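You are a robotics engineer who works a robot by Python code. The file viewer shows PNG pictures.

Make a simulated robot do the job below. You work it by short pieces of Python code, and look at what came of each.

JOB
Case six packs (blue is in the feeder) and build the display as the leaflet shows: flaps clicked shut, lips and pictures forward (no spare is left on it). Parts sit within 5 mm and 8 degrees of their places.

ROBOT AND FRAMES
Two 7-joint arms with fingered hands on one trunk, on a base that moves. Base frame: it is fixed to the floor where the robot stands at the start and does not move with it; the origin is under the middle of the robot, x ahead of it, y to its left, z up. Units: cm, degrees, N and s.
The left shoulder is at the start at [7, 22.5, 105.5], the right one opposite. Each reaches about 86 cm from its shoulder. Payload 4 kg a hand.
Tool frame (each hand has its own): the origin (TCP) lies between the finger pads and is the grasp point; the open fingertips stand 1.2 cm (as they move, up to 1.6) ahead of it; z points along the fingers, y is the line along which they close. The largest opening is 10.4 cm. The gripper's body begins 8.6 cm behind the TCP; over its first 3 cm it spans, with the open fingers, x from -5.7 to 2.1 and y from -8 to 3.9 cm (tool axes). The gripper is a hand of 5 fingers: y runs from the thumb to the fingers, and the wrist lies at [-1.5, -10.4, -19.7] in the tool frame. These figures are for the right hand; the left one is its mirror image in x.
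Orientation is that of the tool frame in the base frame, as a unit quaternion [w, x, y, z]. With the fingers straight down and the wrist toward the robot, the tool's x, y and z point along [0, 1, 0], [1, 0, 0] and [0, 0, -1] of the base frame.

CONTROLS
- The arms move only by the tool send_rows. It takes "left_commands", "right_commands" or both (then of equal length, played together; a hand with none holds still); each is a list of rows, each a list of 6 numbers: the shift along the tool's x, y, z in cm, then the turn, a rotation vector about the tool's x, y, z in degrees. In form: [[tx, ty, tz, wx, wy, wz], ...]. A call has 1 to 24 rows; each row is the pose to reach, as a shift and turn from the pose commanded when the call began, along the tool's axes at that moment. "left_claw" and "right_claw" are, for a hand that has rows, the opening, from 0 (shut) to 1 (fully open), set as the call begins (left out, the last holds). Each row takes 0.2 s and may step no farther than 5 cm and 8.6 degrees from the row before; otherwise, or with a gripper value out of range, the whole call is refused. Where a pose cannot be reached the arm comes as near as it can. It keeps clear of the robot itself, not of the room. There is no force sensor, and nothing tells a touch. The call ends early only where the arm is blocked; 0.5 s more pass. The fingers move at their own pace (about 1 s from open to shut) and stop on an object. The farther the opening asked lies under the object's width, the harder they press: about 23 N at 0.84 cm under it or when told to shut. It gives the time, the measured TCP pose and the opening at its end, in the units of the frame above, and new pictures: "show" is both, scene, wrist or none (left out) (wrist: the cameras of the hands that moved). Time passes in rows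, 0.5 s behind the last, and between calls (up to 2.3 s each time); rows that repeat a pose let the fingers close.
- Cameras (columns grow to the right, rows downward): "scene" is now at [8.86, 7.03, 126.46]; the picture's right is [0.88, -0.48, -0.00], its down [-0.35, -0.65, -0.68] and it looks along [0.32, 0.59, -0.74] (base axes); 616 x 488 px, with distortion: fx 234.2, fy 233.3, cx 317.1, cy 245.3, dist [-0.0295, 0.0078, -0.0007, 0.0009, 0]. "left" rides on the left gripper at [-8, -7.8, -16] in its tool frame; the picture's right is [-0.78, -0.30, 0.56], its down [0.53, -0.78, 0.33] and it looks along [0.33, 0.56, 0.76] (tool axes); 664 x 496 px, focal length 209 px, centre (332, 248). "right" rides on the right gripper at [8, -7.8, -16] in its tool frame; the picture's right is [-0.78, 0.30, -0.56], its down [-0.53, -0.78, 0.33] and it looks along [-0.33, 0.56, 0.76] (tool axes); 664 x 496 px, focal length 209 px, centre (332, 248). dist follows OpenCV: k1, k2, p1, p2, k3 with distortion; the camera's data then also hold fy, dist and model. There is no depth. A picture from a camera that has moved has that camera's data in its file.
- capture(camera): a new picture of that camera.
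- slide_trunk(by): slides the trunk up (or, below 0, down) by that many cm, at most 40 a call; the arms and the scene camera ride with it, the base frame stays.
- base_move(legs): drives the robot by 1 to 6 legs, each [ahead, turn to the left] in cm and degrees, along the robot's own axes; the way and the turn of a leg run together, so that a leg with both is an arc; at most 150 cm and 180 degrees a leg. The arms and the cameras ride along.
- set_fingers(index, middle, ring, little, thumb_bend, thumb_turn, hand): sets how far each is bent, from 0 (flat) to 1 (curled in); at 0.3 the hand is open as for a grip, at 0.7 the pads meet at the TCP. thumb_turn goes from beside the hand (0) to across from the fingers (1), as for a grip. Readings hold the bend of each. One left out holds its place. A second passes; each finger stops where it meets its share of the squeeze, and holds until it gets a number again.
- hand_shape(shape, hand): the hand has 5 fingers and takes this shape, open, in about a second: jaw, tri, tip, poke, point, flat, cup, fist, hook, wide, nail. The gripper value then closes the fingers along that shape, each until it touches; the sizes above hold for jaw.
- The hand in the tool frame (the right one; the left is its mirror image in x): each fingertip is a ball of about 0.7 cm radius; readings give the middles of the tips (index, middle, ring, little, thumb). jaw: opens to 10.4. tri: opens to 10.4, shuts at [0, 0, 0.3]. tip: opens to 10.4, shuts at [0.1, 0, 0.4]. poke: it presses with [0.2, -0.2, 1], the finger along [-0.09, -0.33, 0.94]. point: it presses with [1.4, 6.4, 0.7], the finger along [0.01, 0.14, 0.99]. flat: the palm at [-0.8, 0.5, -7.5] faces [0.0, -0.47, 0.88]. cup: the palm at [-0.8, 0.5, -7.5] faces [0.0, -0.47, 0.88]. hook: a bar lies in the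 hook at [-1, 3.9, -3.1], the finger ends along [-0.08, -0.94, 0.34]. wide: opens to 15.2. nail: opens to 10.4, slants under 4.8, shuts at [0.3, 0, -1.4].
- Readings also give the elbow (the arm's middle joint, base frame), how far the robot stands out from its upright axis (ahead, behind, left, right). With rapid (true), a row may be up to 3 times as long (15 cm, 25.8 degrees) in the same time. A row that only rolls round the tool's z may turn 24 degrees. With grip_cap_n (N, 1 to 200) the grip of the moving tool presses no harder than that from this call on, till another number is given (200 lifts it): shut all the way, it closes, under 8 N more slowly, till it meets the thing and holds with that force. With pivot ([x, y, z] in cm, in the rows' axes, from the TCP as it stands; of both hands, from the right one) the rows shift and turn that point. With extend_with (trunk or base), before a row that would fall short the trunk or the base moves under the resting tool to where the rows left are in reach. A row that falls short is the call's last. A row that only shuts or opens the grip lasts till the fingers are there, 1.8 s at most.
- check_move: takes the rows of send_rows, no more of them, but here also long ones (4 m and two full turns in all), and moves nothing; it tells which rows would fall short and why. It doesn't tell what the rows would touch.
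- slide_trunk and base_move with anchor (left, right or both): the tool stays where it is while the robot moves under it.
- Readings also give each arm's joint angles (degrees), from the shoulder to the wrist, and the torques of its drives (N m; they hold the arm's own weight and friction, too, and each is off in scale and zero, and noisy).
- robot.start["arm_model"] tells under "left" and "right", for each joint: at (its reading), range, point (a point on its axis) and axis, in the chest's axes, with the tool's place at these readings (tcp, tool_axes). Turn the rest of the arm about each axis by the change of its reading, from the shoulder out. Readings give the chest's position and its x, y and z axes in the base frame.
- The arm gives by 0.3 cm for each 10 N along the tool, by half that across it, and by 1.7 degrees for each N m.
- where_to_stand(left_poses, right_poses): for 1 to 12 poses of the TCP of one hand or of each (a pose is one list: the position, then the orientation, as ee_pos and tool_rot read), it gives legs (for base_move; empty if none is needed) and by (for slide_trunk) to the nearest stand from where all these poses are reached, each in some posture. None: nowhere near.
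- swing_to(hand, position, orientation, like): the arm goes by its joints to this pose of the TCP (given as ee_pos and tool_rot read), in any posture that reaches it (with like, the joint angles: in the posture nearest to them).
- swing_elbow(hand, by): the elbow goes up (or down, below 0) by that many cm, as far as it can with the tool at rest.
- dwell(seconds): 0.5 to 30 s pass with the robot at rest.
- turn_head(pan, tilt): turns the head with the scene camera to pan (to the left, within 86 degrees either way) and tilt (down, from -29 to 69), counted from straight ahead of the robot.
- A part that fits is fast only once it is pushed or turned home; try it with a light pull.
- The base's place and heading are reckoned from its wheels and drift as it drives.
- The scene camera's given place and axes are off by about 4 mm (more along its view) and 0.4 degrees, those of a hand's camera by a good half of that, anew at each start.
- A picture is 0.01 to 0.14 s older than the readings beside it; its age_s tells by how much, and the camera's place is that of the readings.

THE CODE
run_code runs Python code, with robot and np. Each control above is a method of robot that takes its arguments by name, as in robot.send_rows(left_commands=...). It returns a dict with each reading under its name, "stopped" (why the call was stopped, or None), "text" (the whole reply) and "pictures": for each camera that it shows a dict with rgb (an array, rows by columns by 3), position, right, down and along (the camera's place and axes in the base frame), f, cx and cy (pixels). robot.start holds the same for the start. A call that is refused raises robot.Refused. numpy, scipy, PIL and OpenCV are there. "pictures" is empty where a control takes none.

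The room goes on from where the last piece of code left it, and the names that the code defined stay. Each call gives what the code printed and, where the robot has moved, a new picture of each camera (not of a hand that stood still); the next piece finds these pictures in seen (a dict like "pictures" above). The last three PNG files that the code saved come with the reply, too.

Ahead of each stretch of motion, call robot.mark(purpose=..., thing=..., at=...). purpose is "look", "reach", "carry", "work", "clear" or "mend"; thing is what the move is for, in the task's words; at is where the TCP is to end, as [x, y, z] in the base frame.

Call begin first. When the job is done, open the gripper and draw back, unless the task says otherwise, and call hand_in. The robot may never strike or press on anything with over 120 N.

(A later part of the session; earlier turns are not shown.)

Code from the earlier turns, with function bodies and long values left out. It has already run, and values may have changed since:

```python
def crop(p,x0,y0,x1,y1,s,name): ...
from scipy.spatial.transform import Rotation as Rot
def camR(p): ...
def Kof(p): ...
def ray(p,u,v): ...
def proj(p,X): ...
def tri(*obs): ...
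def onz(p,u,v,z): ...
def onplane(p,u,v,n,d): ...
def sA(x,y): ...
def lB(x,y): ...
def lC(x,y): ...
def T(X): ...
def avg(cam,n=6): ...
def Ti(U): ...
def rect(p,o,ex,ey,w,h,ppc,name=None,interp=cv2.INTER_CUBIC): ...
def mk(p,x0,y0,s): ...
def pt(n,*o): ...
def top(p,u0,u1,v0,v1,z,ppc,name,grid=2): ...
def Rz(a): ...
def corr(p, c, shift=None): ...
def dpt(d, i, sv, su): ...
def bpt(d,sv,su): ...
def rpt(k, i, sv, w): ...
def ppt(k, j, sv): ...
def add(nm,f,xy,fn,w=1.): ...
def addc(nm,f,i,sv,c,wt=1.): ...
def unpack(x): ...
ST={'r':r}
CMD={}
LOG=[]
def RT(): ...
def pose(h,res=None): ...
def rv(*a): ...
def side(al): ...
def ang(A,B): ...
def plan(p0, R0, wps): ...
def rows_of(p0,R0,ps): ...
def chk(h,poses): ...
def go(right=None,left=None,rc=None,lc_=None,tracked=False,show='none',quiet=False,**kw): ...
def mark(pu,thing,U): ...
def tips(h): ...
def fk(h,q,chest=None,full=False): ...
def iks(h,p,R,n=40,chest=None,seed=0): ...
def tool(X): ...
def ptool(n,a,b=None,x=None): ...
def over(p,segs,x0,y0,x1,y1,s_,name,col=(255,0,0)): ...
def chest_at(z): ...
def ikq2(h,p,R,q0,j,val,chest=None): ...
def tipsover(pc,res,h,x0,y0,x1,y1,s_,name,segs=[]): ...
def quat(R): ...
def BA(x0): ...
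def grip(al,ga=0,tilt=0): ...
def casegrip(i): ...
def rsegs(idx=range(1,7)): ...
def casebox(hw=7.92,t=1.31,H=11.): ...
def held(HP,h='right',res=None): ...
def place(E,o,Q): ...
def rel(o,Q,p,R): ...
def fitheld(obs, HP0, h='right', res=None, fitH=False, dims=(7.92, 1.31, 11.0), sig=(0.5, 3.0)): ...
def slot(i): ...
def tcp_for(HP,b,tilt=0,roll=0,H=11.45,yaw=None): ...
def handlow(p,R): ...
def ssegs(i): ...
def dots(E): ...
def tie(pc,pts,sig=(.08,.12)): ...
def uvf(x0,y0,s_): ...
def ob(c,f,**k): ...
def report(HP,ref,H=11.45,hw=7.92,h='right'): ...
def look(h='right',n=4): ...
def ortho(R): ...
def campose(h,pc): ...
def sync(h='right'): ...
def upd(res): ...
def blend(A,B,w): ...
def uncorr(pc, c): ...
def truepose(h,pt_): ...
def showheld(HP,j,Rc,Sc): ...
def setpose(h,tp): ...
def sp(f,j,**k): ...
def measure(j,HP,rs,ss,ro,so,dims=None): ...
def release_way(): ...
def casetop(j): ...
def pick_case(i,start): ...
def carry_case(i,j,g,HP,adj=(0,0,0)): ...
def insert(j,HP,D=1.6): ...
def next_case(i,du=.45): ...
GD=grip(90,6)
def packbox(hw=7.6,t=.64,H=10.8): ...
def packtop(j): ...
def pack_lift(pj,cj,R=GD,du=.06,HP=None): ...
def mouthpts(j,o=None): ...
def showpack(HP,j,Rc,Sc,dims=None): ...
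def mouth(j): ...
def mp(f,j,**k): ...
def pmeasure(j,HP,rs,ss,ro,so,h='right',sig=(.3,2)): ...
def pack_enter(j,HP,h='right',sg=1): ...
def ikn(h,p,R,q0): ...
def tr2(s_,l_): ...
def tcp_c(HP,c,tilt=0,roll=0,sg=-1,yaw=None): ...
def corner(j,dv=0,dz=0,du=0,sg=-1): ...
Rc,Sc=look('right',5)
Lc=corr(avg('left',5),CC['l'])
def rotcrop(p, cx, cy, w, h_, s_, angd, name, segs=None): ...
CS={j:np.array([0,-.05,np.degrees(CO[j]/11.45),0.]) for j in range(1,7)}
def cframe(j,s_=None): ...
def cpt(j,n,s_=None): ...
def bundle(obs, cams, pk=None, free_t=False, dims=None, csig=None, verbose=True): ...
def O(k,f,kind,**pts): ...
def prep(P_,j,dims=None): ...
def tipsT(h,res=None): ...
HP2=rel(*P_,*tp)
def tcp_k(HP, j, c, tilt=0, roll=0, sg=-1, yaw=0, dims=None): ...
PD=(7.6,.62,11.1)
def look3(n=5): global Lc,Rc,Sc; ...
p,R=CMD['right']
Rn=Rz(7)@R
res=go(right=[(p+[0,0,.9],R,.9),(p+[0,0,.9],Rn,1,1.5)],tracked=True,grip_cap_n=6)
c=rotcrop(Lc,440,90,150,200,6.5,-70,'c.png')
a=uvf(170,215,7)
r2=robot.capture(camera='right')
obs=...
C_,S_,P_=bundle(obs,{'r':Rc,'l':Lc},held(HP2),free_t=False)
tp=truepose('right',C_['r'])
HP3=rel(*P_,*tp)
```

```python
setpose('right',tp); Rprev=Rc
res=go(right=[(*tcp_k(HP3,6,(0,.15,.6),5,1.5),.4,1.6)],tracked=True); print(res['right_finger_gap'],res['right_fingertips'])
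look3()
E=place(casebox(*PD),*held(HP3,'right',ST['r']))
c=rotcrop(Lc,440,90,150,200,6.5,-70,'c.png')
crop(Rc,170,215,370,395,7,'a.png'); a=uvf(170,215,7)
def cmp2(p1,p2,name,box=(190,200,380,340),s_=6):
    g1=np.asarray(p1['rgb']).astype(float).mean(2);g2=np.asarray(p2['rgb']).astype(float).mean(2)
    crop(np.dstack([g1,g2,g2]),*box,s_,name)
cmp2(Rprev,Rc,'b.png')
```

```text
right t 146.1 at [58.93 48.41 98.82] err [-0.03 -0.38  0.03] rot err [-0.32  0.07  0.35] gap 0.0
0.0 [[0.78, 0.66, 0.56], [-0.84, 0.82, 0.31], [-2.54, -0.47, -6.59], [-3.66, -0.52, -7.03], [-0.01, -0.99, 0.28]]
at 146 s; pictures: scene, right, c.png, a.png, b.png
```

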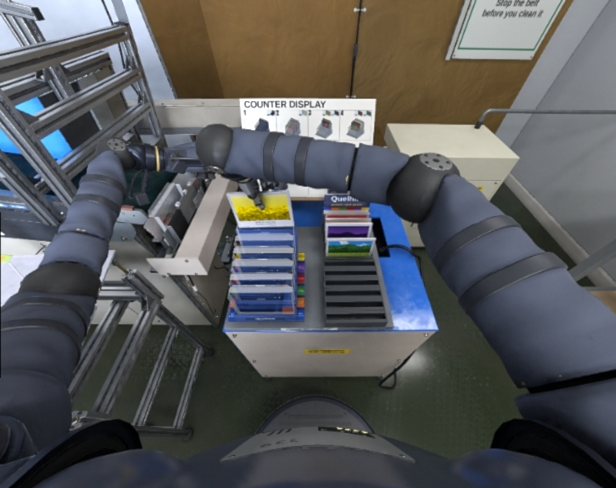

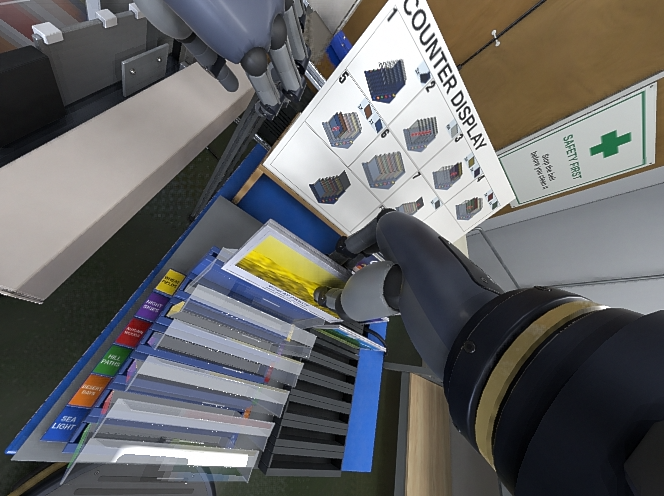

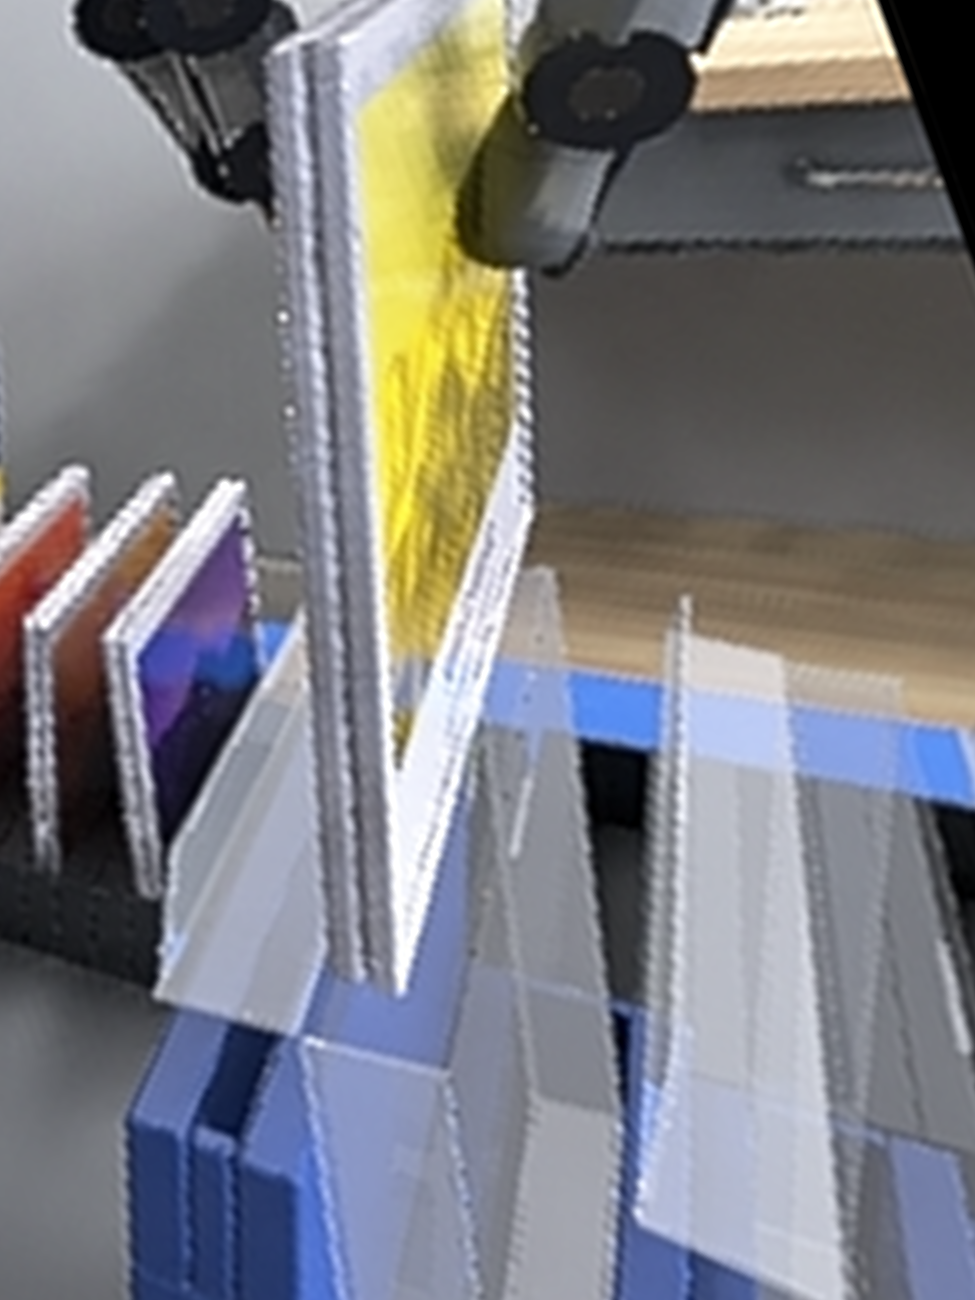

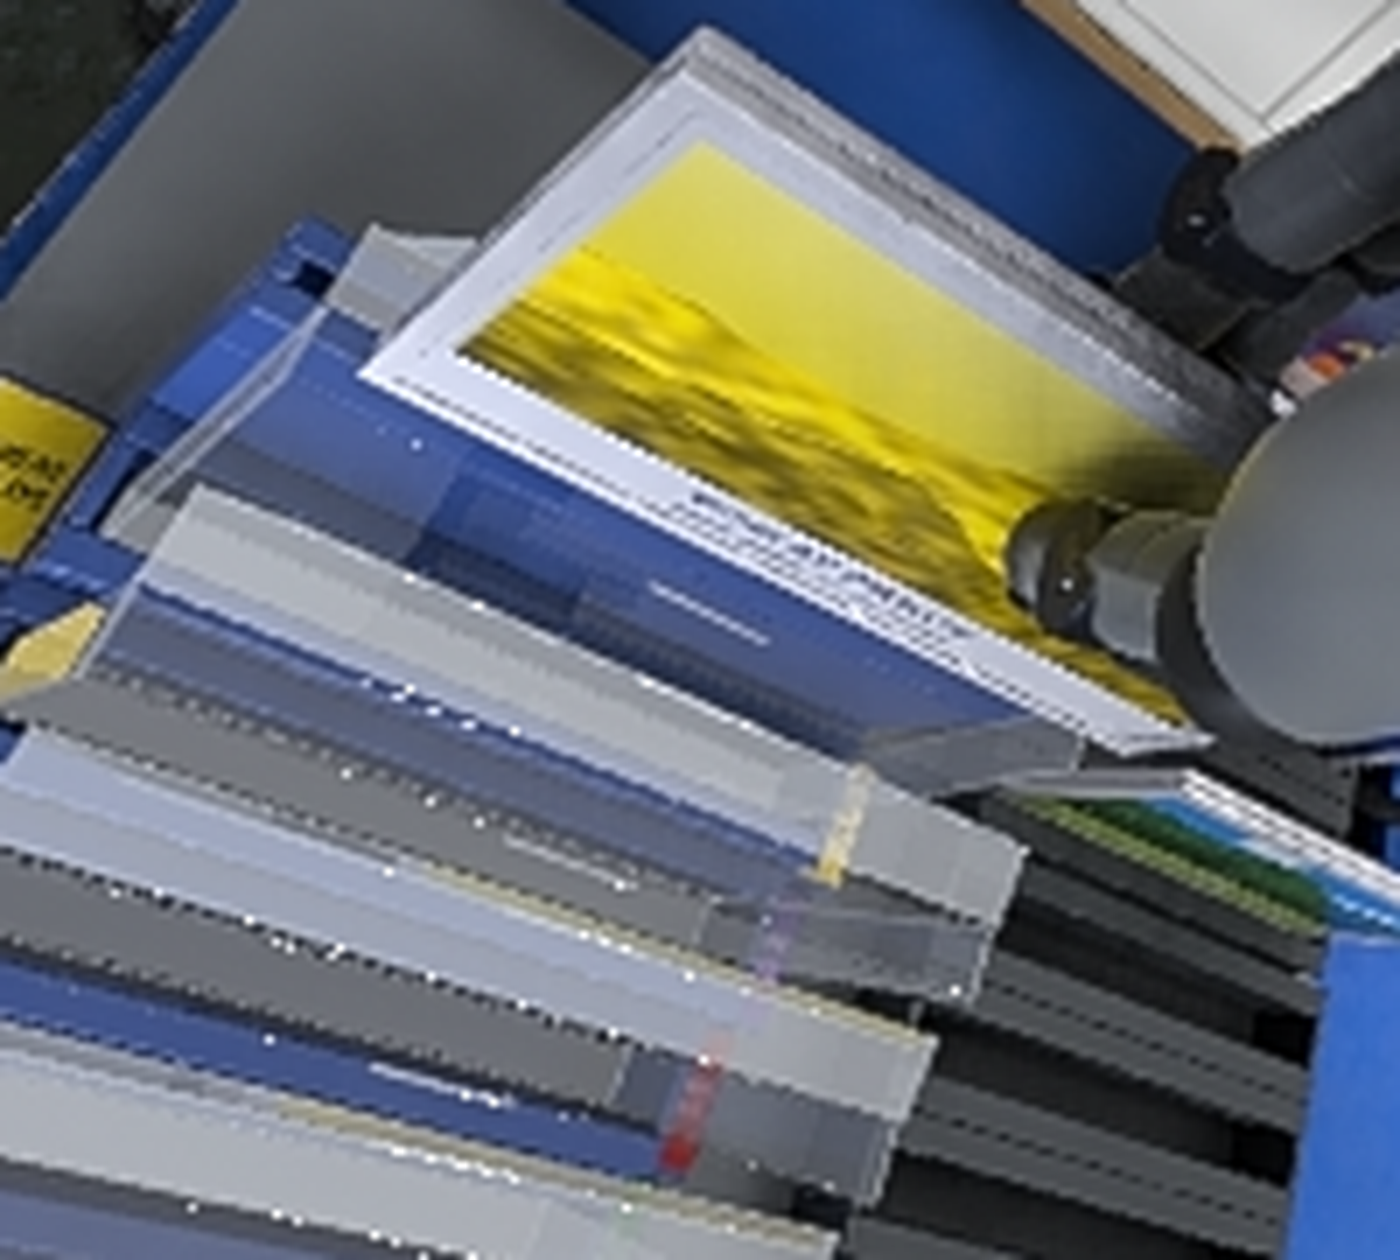

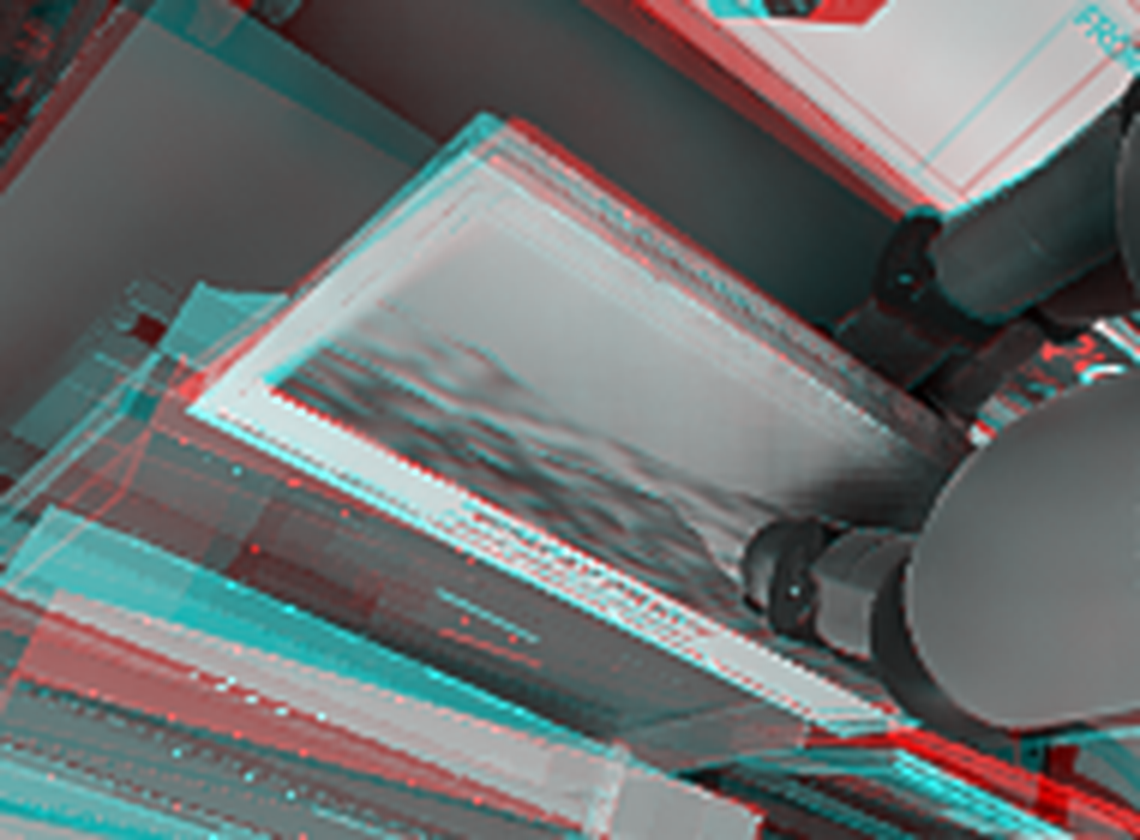

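```python
obs=O('l',c,6,LH=(302,1035),LF=(450,1075),LP=(158,997),RF=(555,568))+O('l',c,5,LP=(638,1218),RP=(668,632),RH=(785,657),RF=(898,680))+O('l',c,'P',BLF=(403,995),BLR=(333,972),BRF=(532,512),TLF=(343,35),TLH=(270,55))
obs+=O('r',a,6,LH=(325,305),LF=(283,375),LP=(376,226),RF=(1076,768))+O('r',a,5,LP=(198,485),LH=(138,582),LF=(80,672),RP=(1027,850),RH=(992,925),RF=(968,1002))+O('r',a,4,LP=(28,727),RP=(935,1040),RH=(897,1122),RF=(872,1203))+O('r',a,'P',TLF=(685,75),TLH=(703,27),BLF=(358,375),BRF=(1122,755))
C_,S_,P_=bundle(obs,{'r':Rc,'l':Lc},held(HP3),free_t=True); CS.update(S_); prep(P_,6)
tp=truepose('right',C_['r']); print(cframe(6)[0], tp[0]-CMD['right'][0],np.degrees(Rot.from_matrix(tp[1]@CMD['right'][1].T).as_rotvec())); HP4=rel(*P_,*tp); print(HP4)
print('tcp in pack',P_[1].T@(tp[0]+tp[1]@[0,0,.35]-P_[0]))
crop(Sc,205,164,325,254,11,'b.png')
```

```text
rms 0.82 bad [('l', 6, 'LP', [-2.2, -0.5]), ('r', 5, 'RF', [1.9, -0.2]), ('r', 4, 'RP', [-2.0, -1.3]), ('r', 'P', 'TLF', [-1.9, -0.1])]
{'r': [-0.09, 0.03, -0.37, -0.05, 0.01, -0.2], 'l': [0.06, 0.19, -0.08, 0.09, 0.22, 0.14]}
{4: [0.01, -0.08, -0.96, 0.11], 5: [0.02, -0.14, -0.01, -0.03], 6: [-0.01, -0.12, 5.78, -0.07]} dims [ 7.65  0.64 11.14]
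in case frame: rot [-2.3  -3.17 -0.65] BL [ 0.11 -0.59  0.4 ] BR [-0.08 -0.58  1.01]
[58.49 49.05 90.  ] [-0.14 -0.06  0.09] [-0.4   0.19  0.33]
(array([-0.19,  0.29, -2.89]), array([[ 0.06,  0.99, -0.09],
       [ 1.  , -0.05,  0.06],
       [ 0.05, -0.09, -0.99]]))
tcp in pack [-0.11 -0.1  -3.26]
at 146 s; pictures: b.png
```

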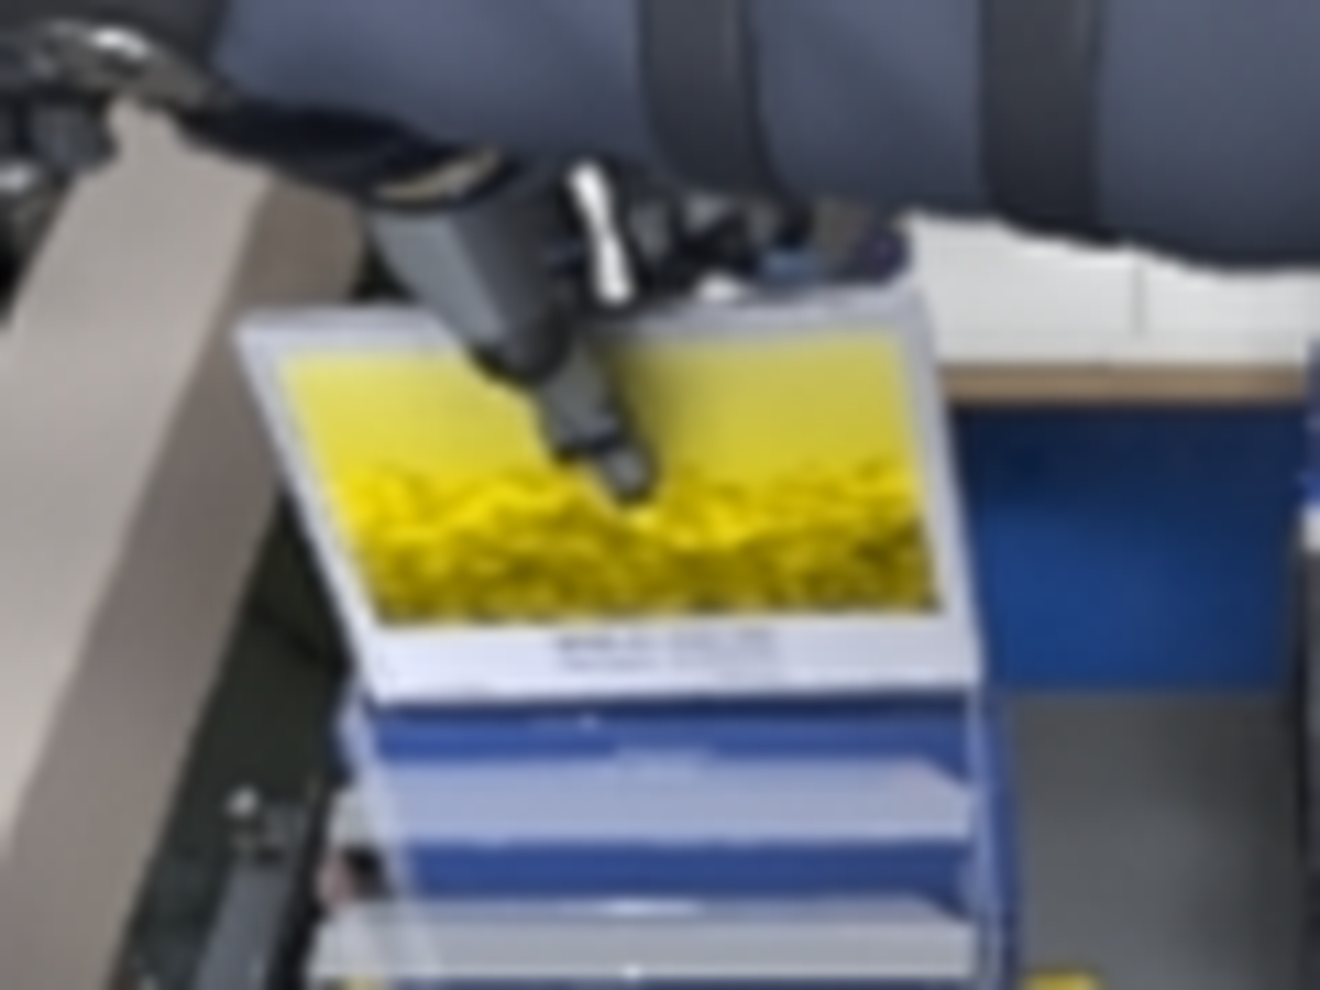

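```python
PD=(7.63,.63,11.1); setpose('right',tp)
K=lambda c_,ro=-2.3,ti=3.2: tcp_k(HP4,6,c_,ti,ro,sg=1)
mark("carry","yellow pack into its case",K((0,.15,-1.5))[0])
res=go(right=[(*K((0,-.45,.2)),.3),(*K((0,-.35,-.35)),.3),(*K((0,.2,-.5),-2.8),.3),(*K((0,.17,-1.5),-2.5),.35)],tracked=True); print(res['right_finger_gap'],res['right_fingertips'])
look3()
c=rotcrop(Lc,440,90,150,200,6.5,-70,'c.png')
crop(Rc,170,215,370,395,7,'a.png'); a=uvf(170,215,7)
crop(Sc,205,164,325,254,11,'b.png')
```

```text
right t 148.3 at [58.77 49.21 97.14] err [ 0.18 -0.31  0.11] rot err [ 0.22 -0.09 -0.48] gap 0.0
0.0 [[0.78, 0.66, 0.56], [-0.84, 0.82, 0.31], [-2.54, -0.47, -6.59], [-3.66, -0.52, -7.03], [-0.01, -0.99, 0.28]]
at 148 s; pictures: scene, right, c.png, a.png, b.png
```

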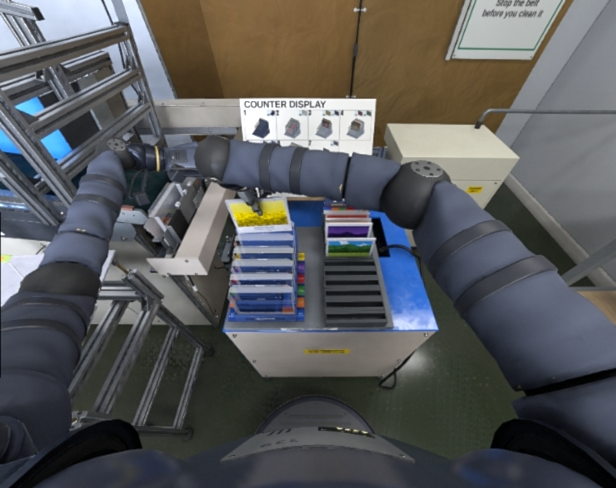

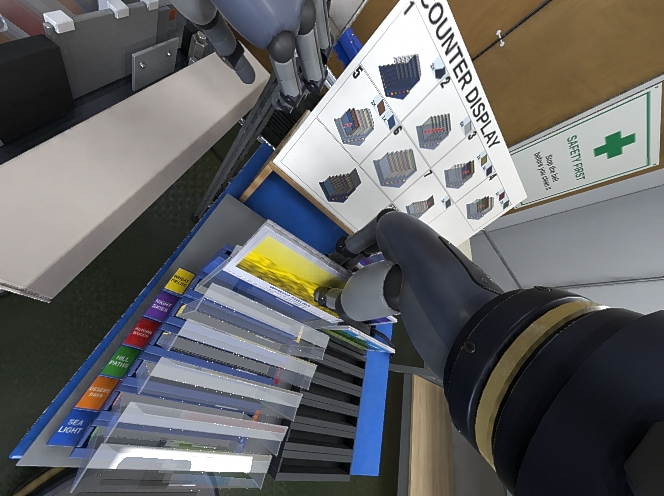

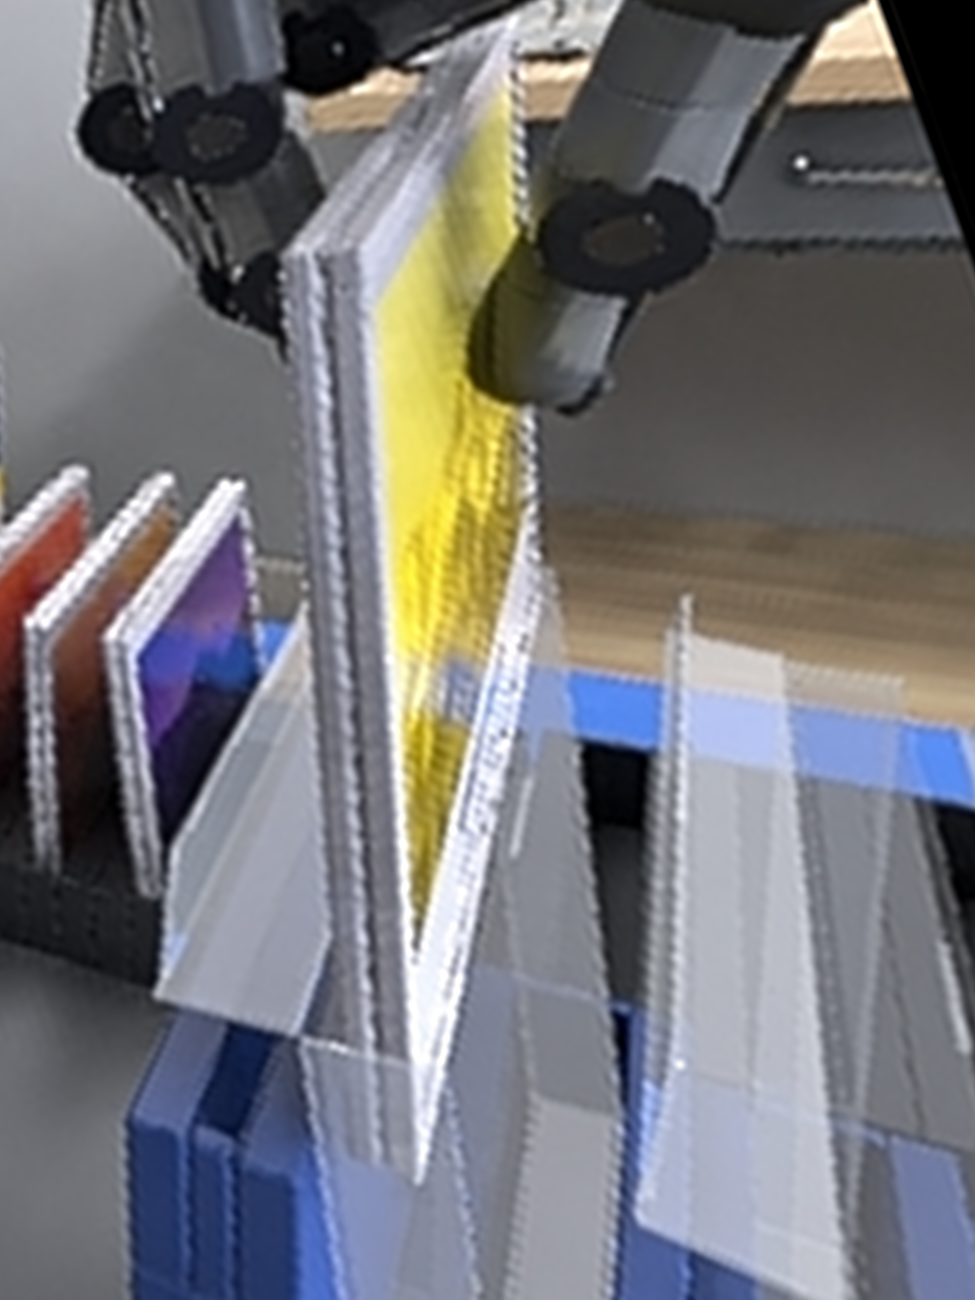

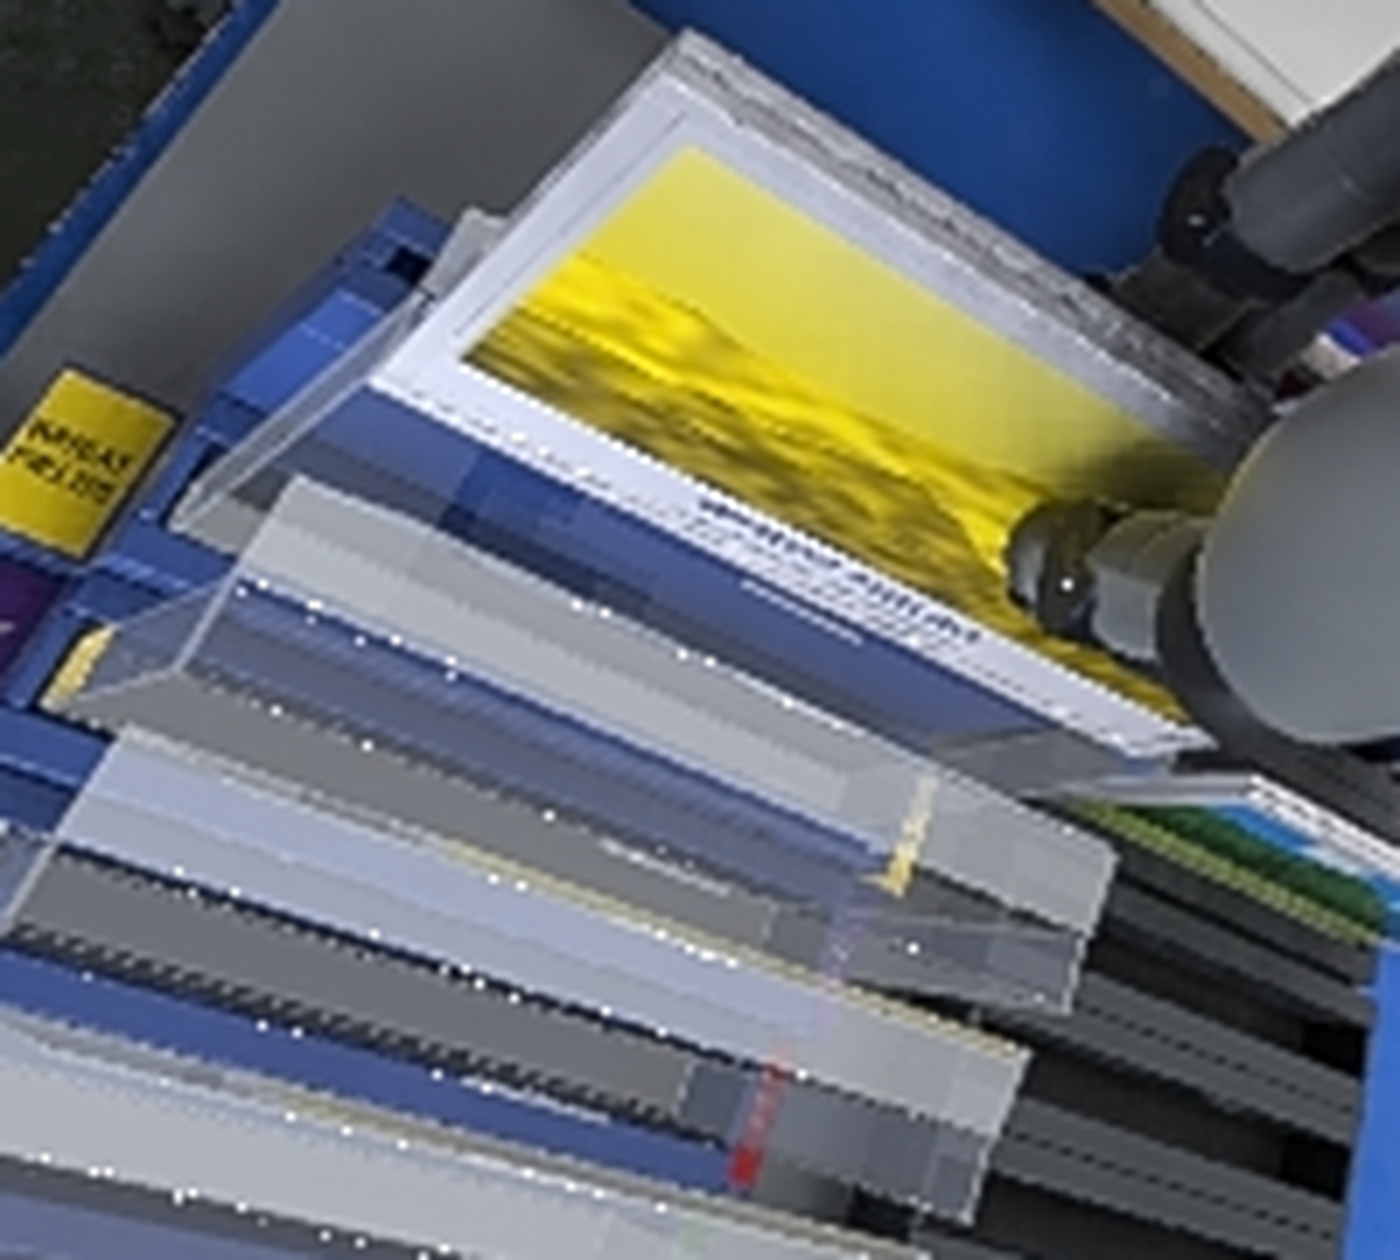

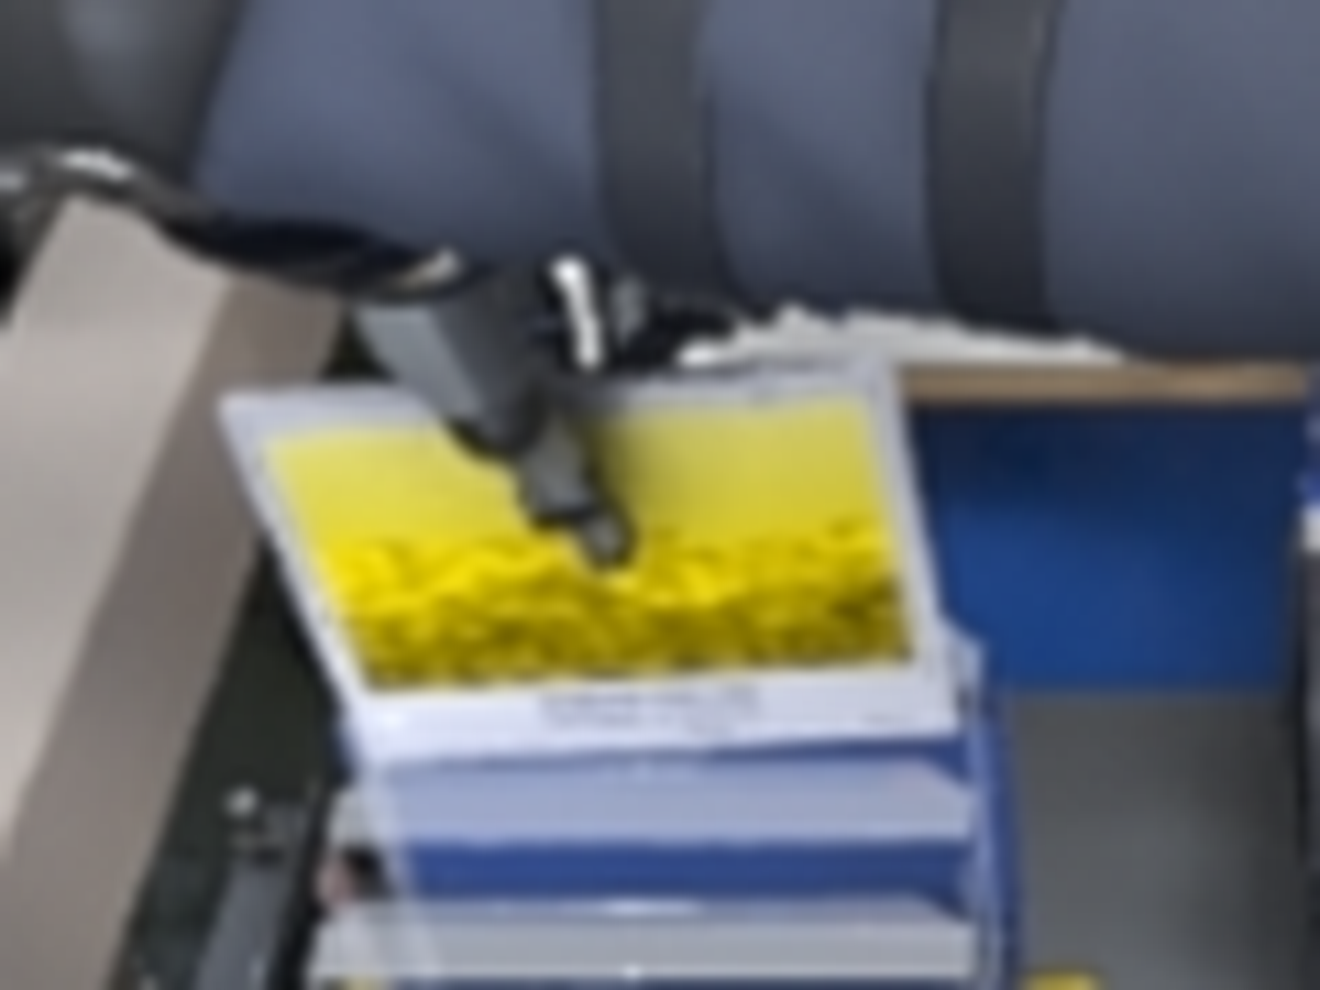

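```python
def tcp_b(HP,j,depth,du=0,dv=0,lean=0,roll=0,dims=None):
    # pack bottom centre 'depth' under the rim of case j which is taken to lean by 'lean'
    dims=dims or PD; s_=CS[j].copy(); s_[2]=lean; o,Qc=cframe(j,s_); Q=Qc@rv(roll,0,0); oo=o+Qc@np.array([du,dv,-depth])+Q@np.array([0,0,dims[2]])
    R=Q@HP[1].T; return oo-R@HP[0],R
w=[(*tcp_b(HP4,6,2.4,-.1,0,3.5,-1),.7),(*tcp_b(HP4,6,4.2,-.2,0,.5,0),.8),(*tcp_b(HP4,6,6.,-.15,0,0,0),.8)]
print([x[0] for x in w])
res=go(right=w,tracked=True); print(res['right_finger_gap'],res['right_fingertips'],res['right_joint torques'],LOG[-2]['right_joint torques'])
look3()
c=rotcrop(Lc,500,90,200,240,5,-70,'c.png')
crop(Sc,205,164,325,254,11,'b.png')
```

```text
[array([58.21, 49.13, 95.83]), array([57.26, 48.99, 94.05]), array([57.18, 48.99, 92.25])]
right t 150.3 at [57.27 48.68 92.09] err [ 0.09 -0.31 -0.16] rot err [-0.04 -0.29 -0.16] gap 0.01
0.01 [[0.88, 0.7, 0.46], [-0.89, 0.91, 0.44], [-2.54, -0.47, -6.59], [-3.66, -0.52, -7.03], [-0.01, -0.99, 0.28]] [16.78, -0.56, 7.05, 0.33, -0.84, 0.14, 0.08] [16.5, -0.04, 6.46, -0.08, -0.79, 0.33, 0.03]
at 150 s; pictures: scene, right, c.png, b.png
```

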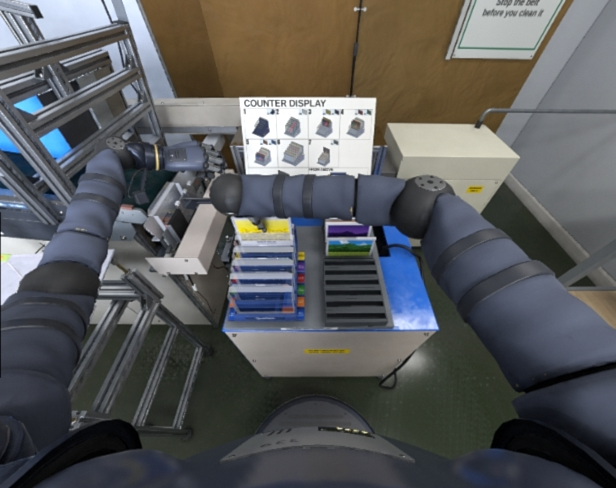

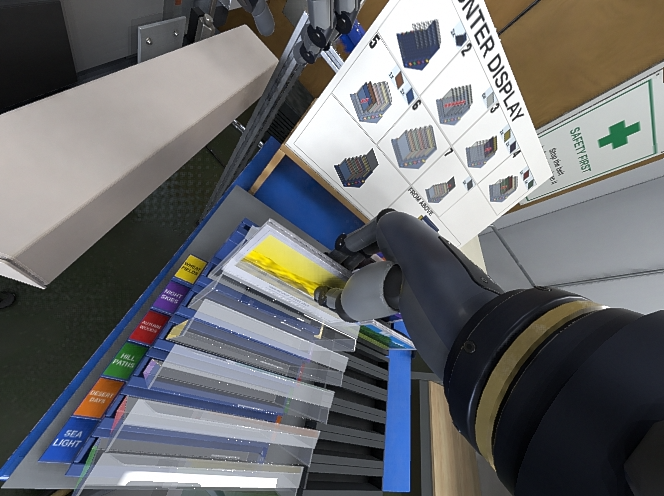

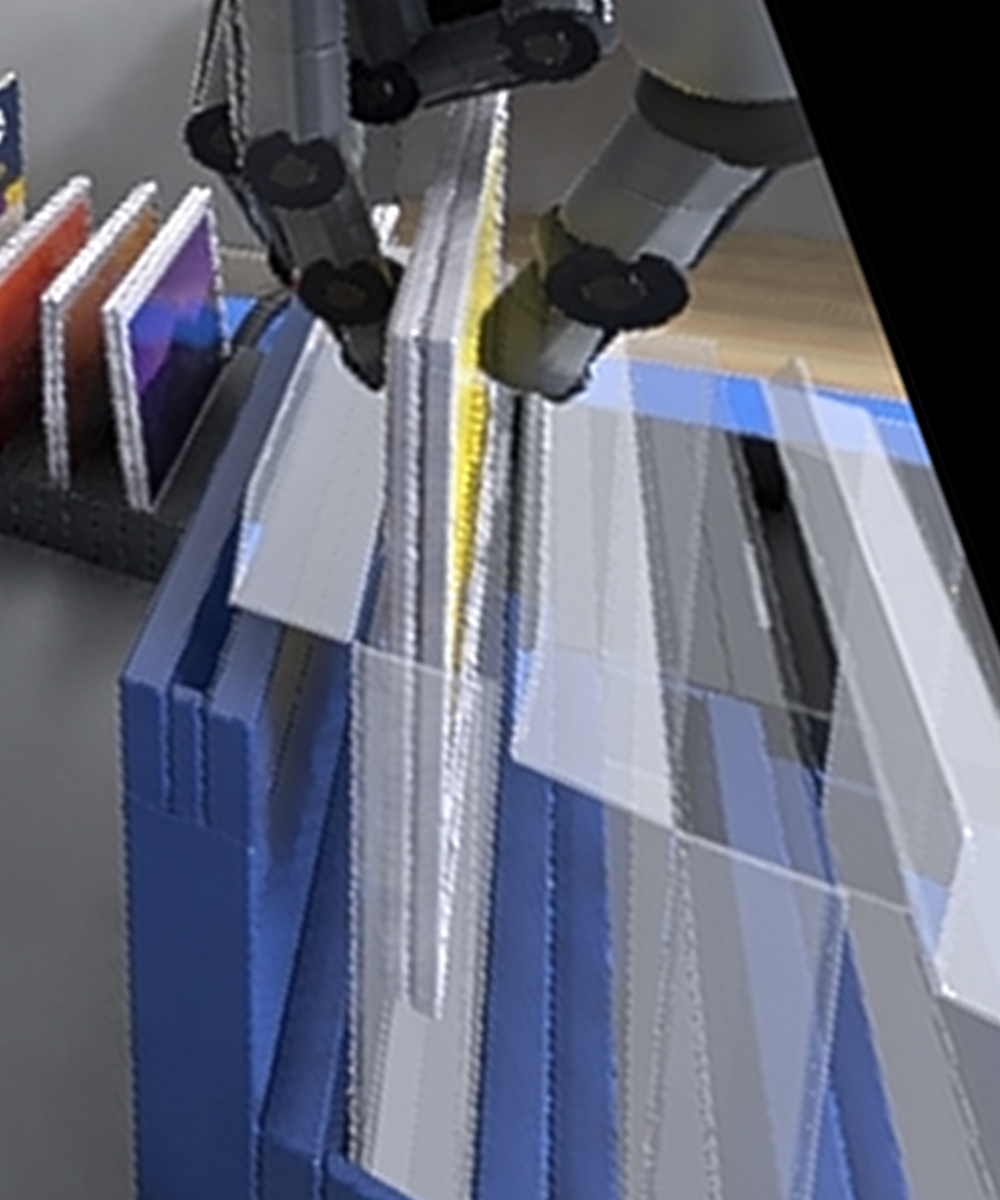

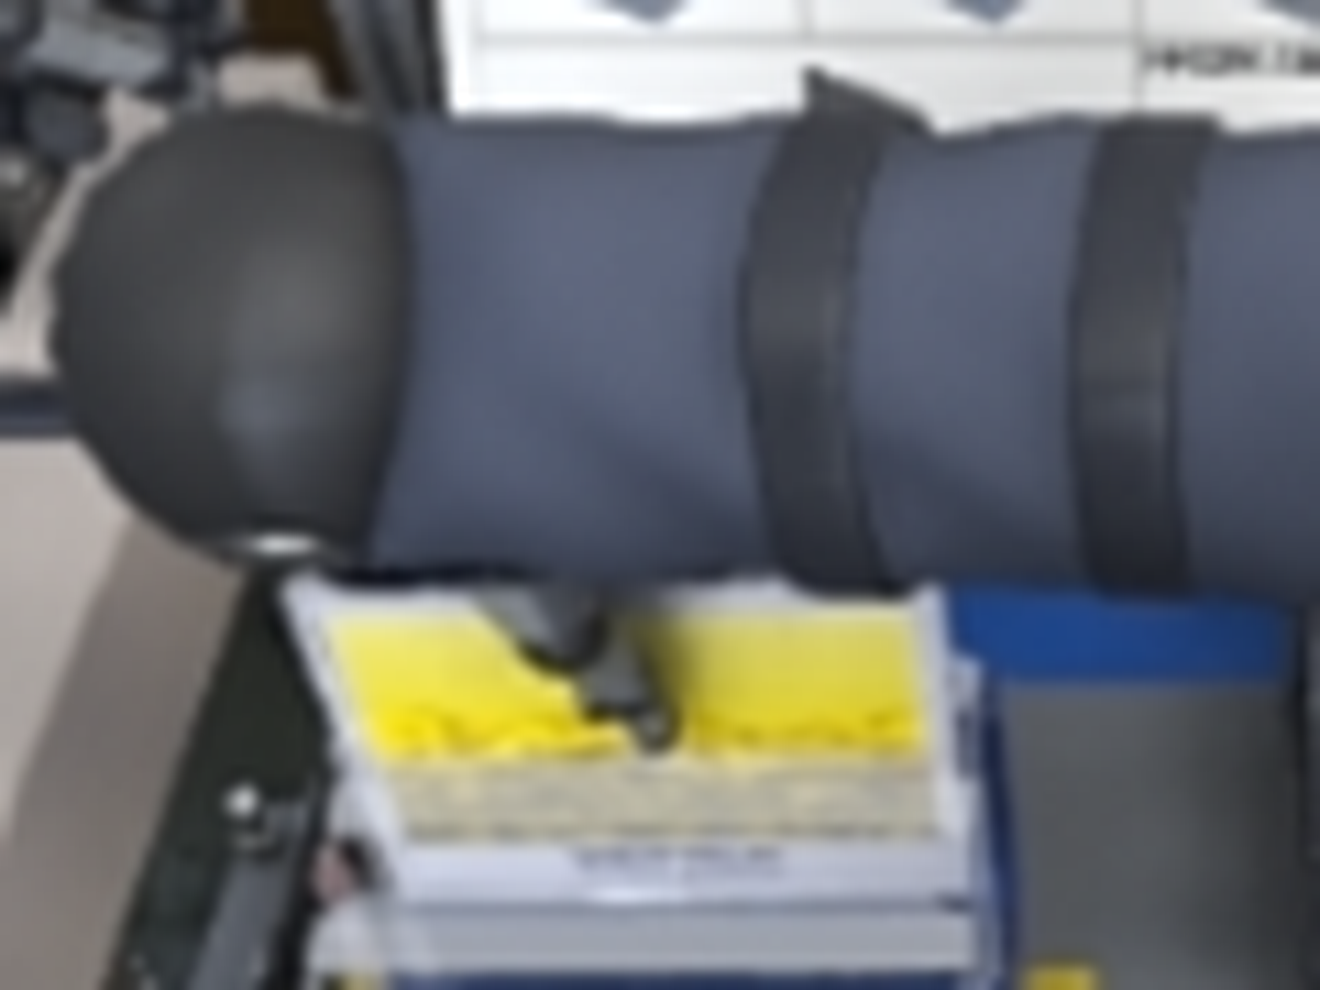

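```python
p,R=CMD['right']; CS[6][2]=0
mark("clear","yellow pack",p+[0,0,2])
res=go(right=[(p,R,1)]*3,rc=.11,tracked=True,quiet=True,grip_cap_n=6)
g=packtop(3)+[.8,0,3.0]
mark("reach","purple pack",g-[0,0,3.8])
res=go(right=[(p+[0,-.3,2.2],R,1.2),((60,40,94.5),GD,3.5),(g+[-.8,2,3],GD,3.8),(g,GD,1.5)],tracked=True)
look3()
c=rotcrop(Lc,500,100,220,240,5,-70,'c.png')
crop(Rc,170,180,420,400,5.5,'a.png'); a=uvf(170,180,5.5)
crop(Sc,215,170,395,300,7,'b.png'); b=uvf(215,170,7)
```

```text
right t 155.2 at [67.9  23.42 85.59] err [ 0.03 -0.34 -0.06] rot err [-0.13 -0.36 -0.54] gap 0.9
at 155 s; pictures: scene, right, c.png, a.png, b.png
```

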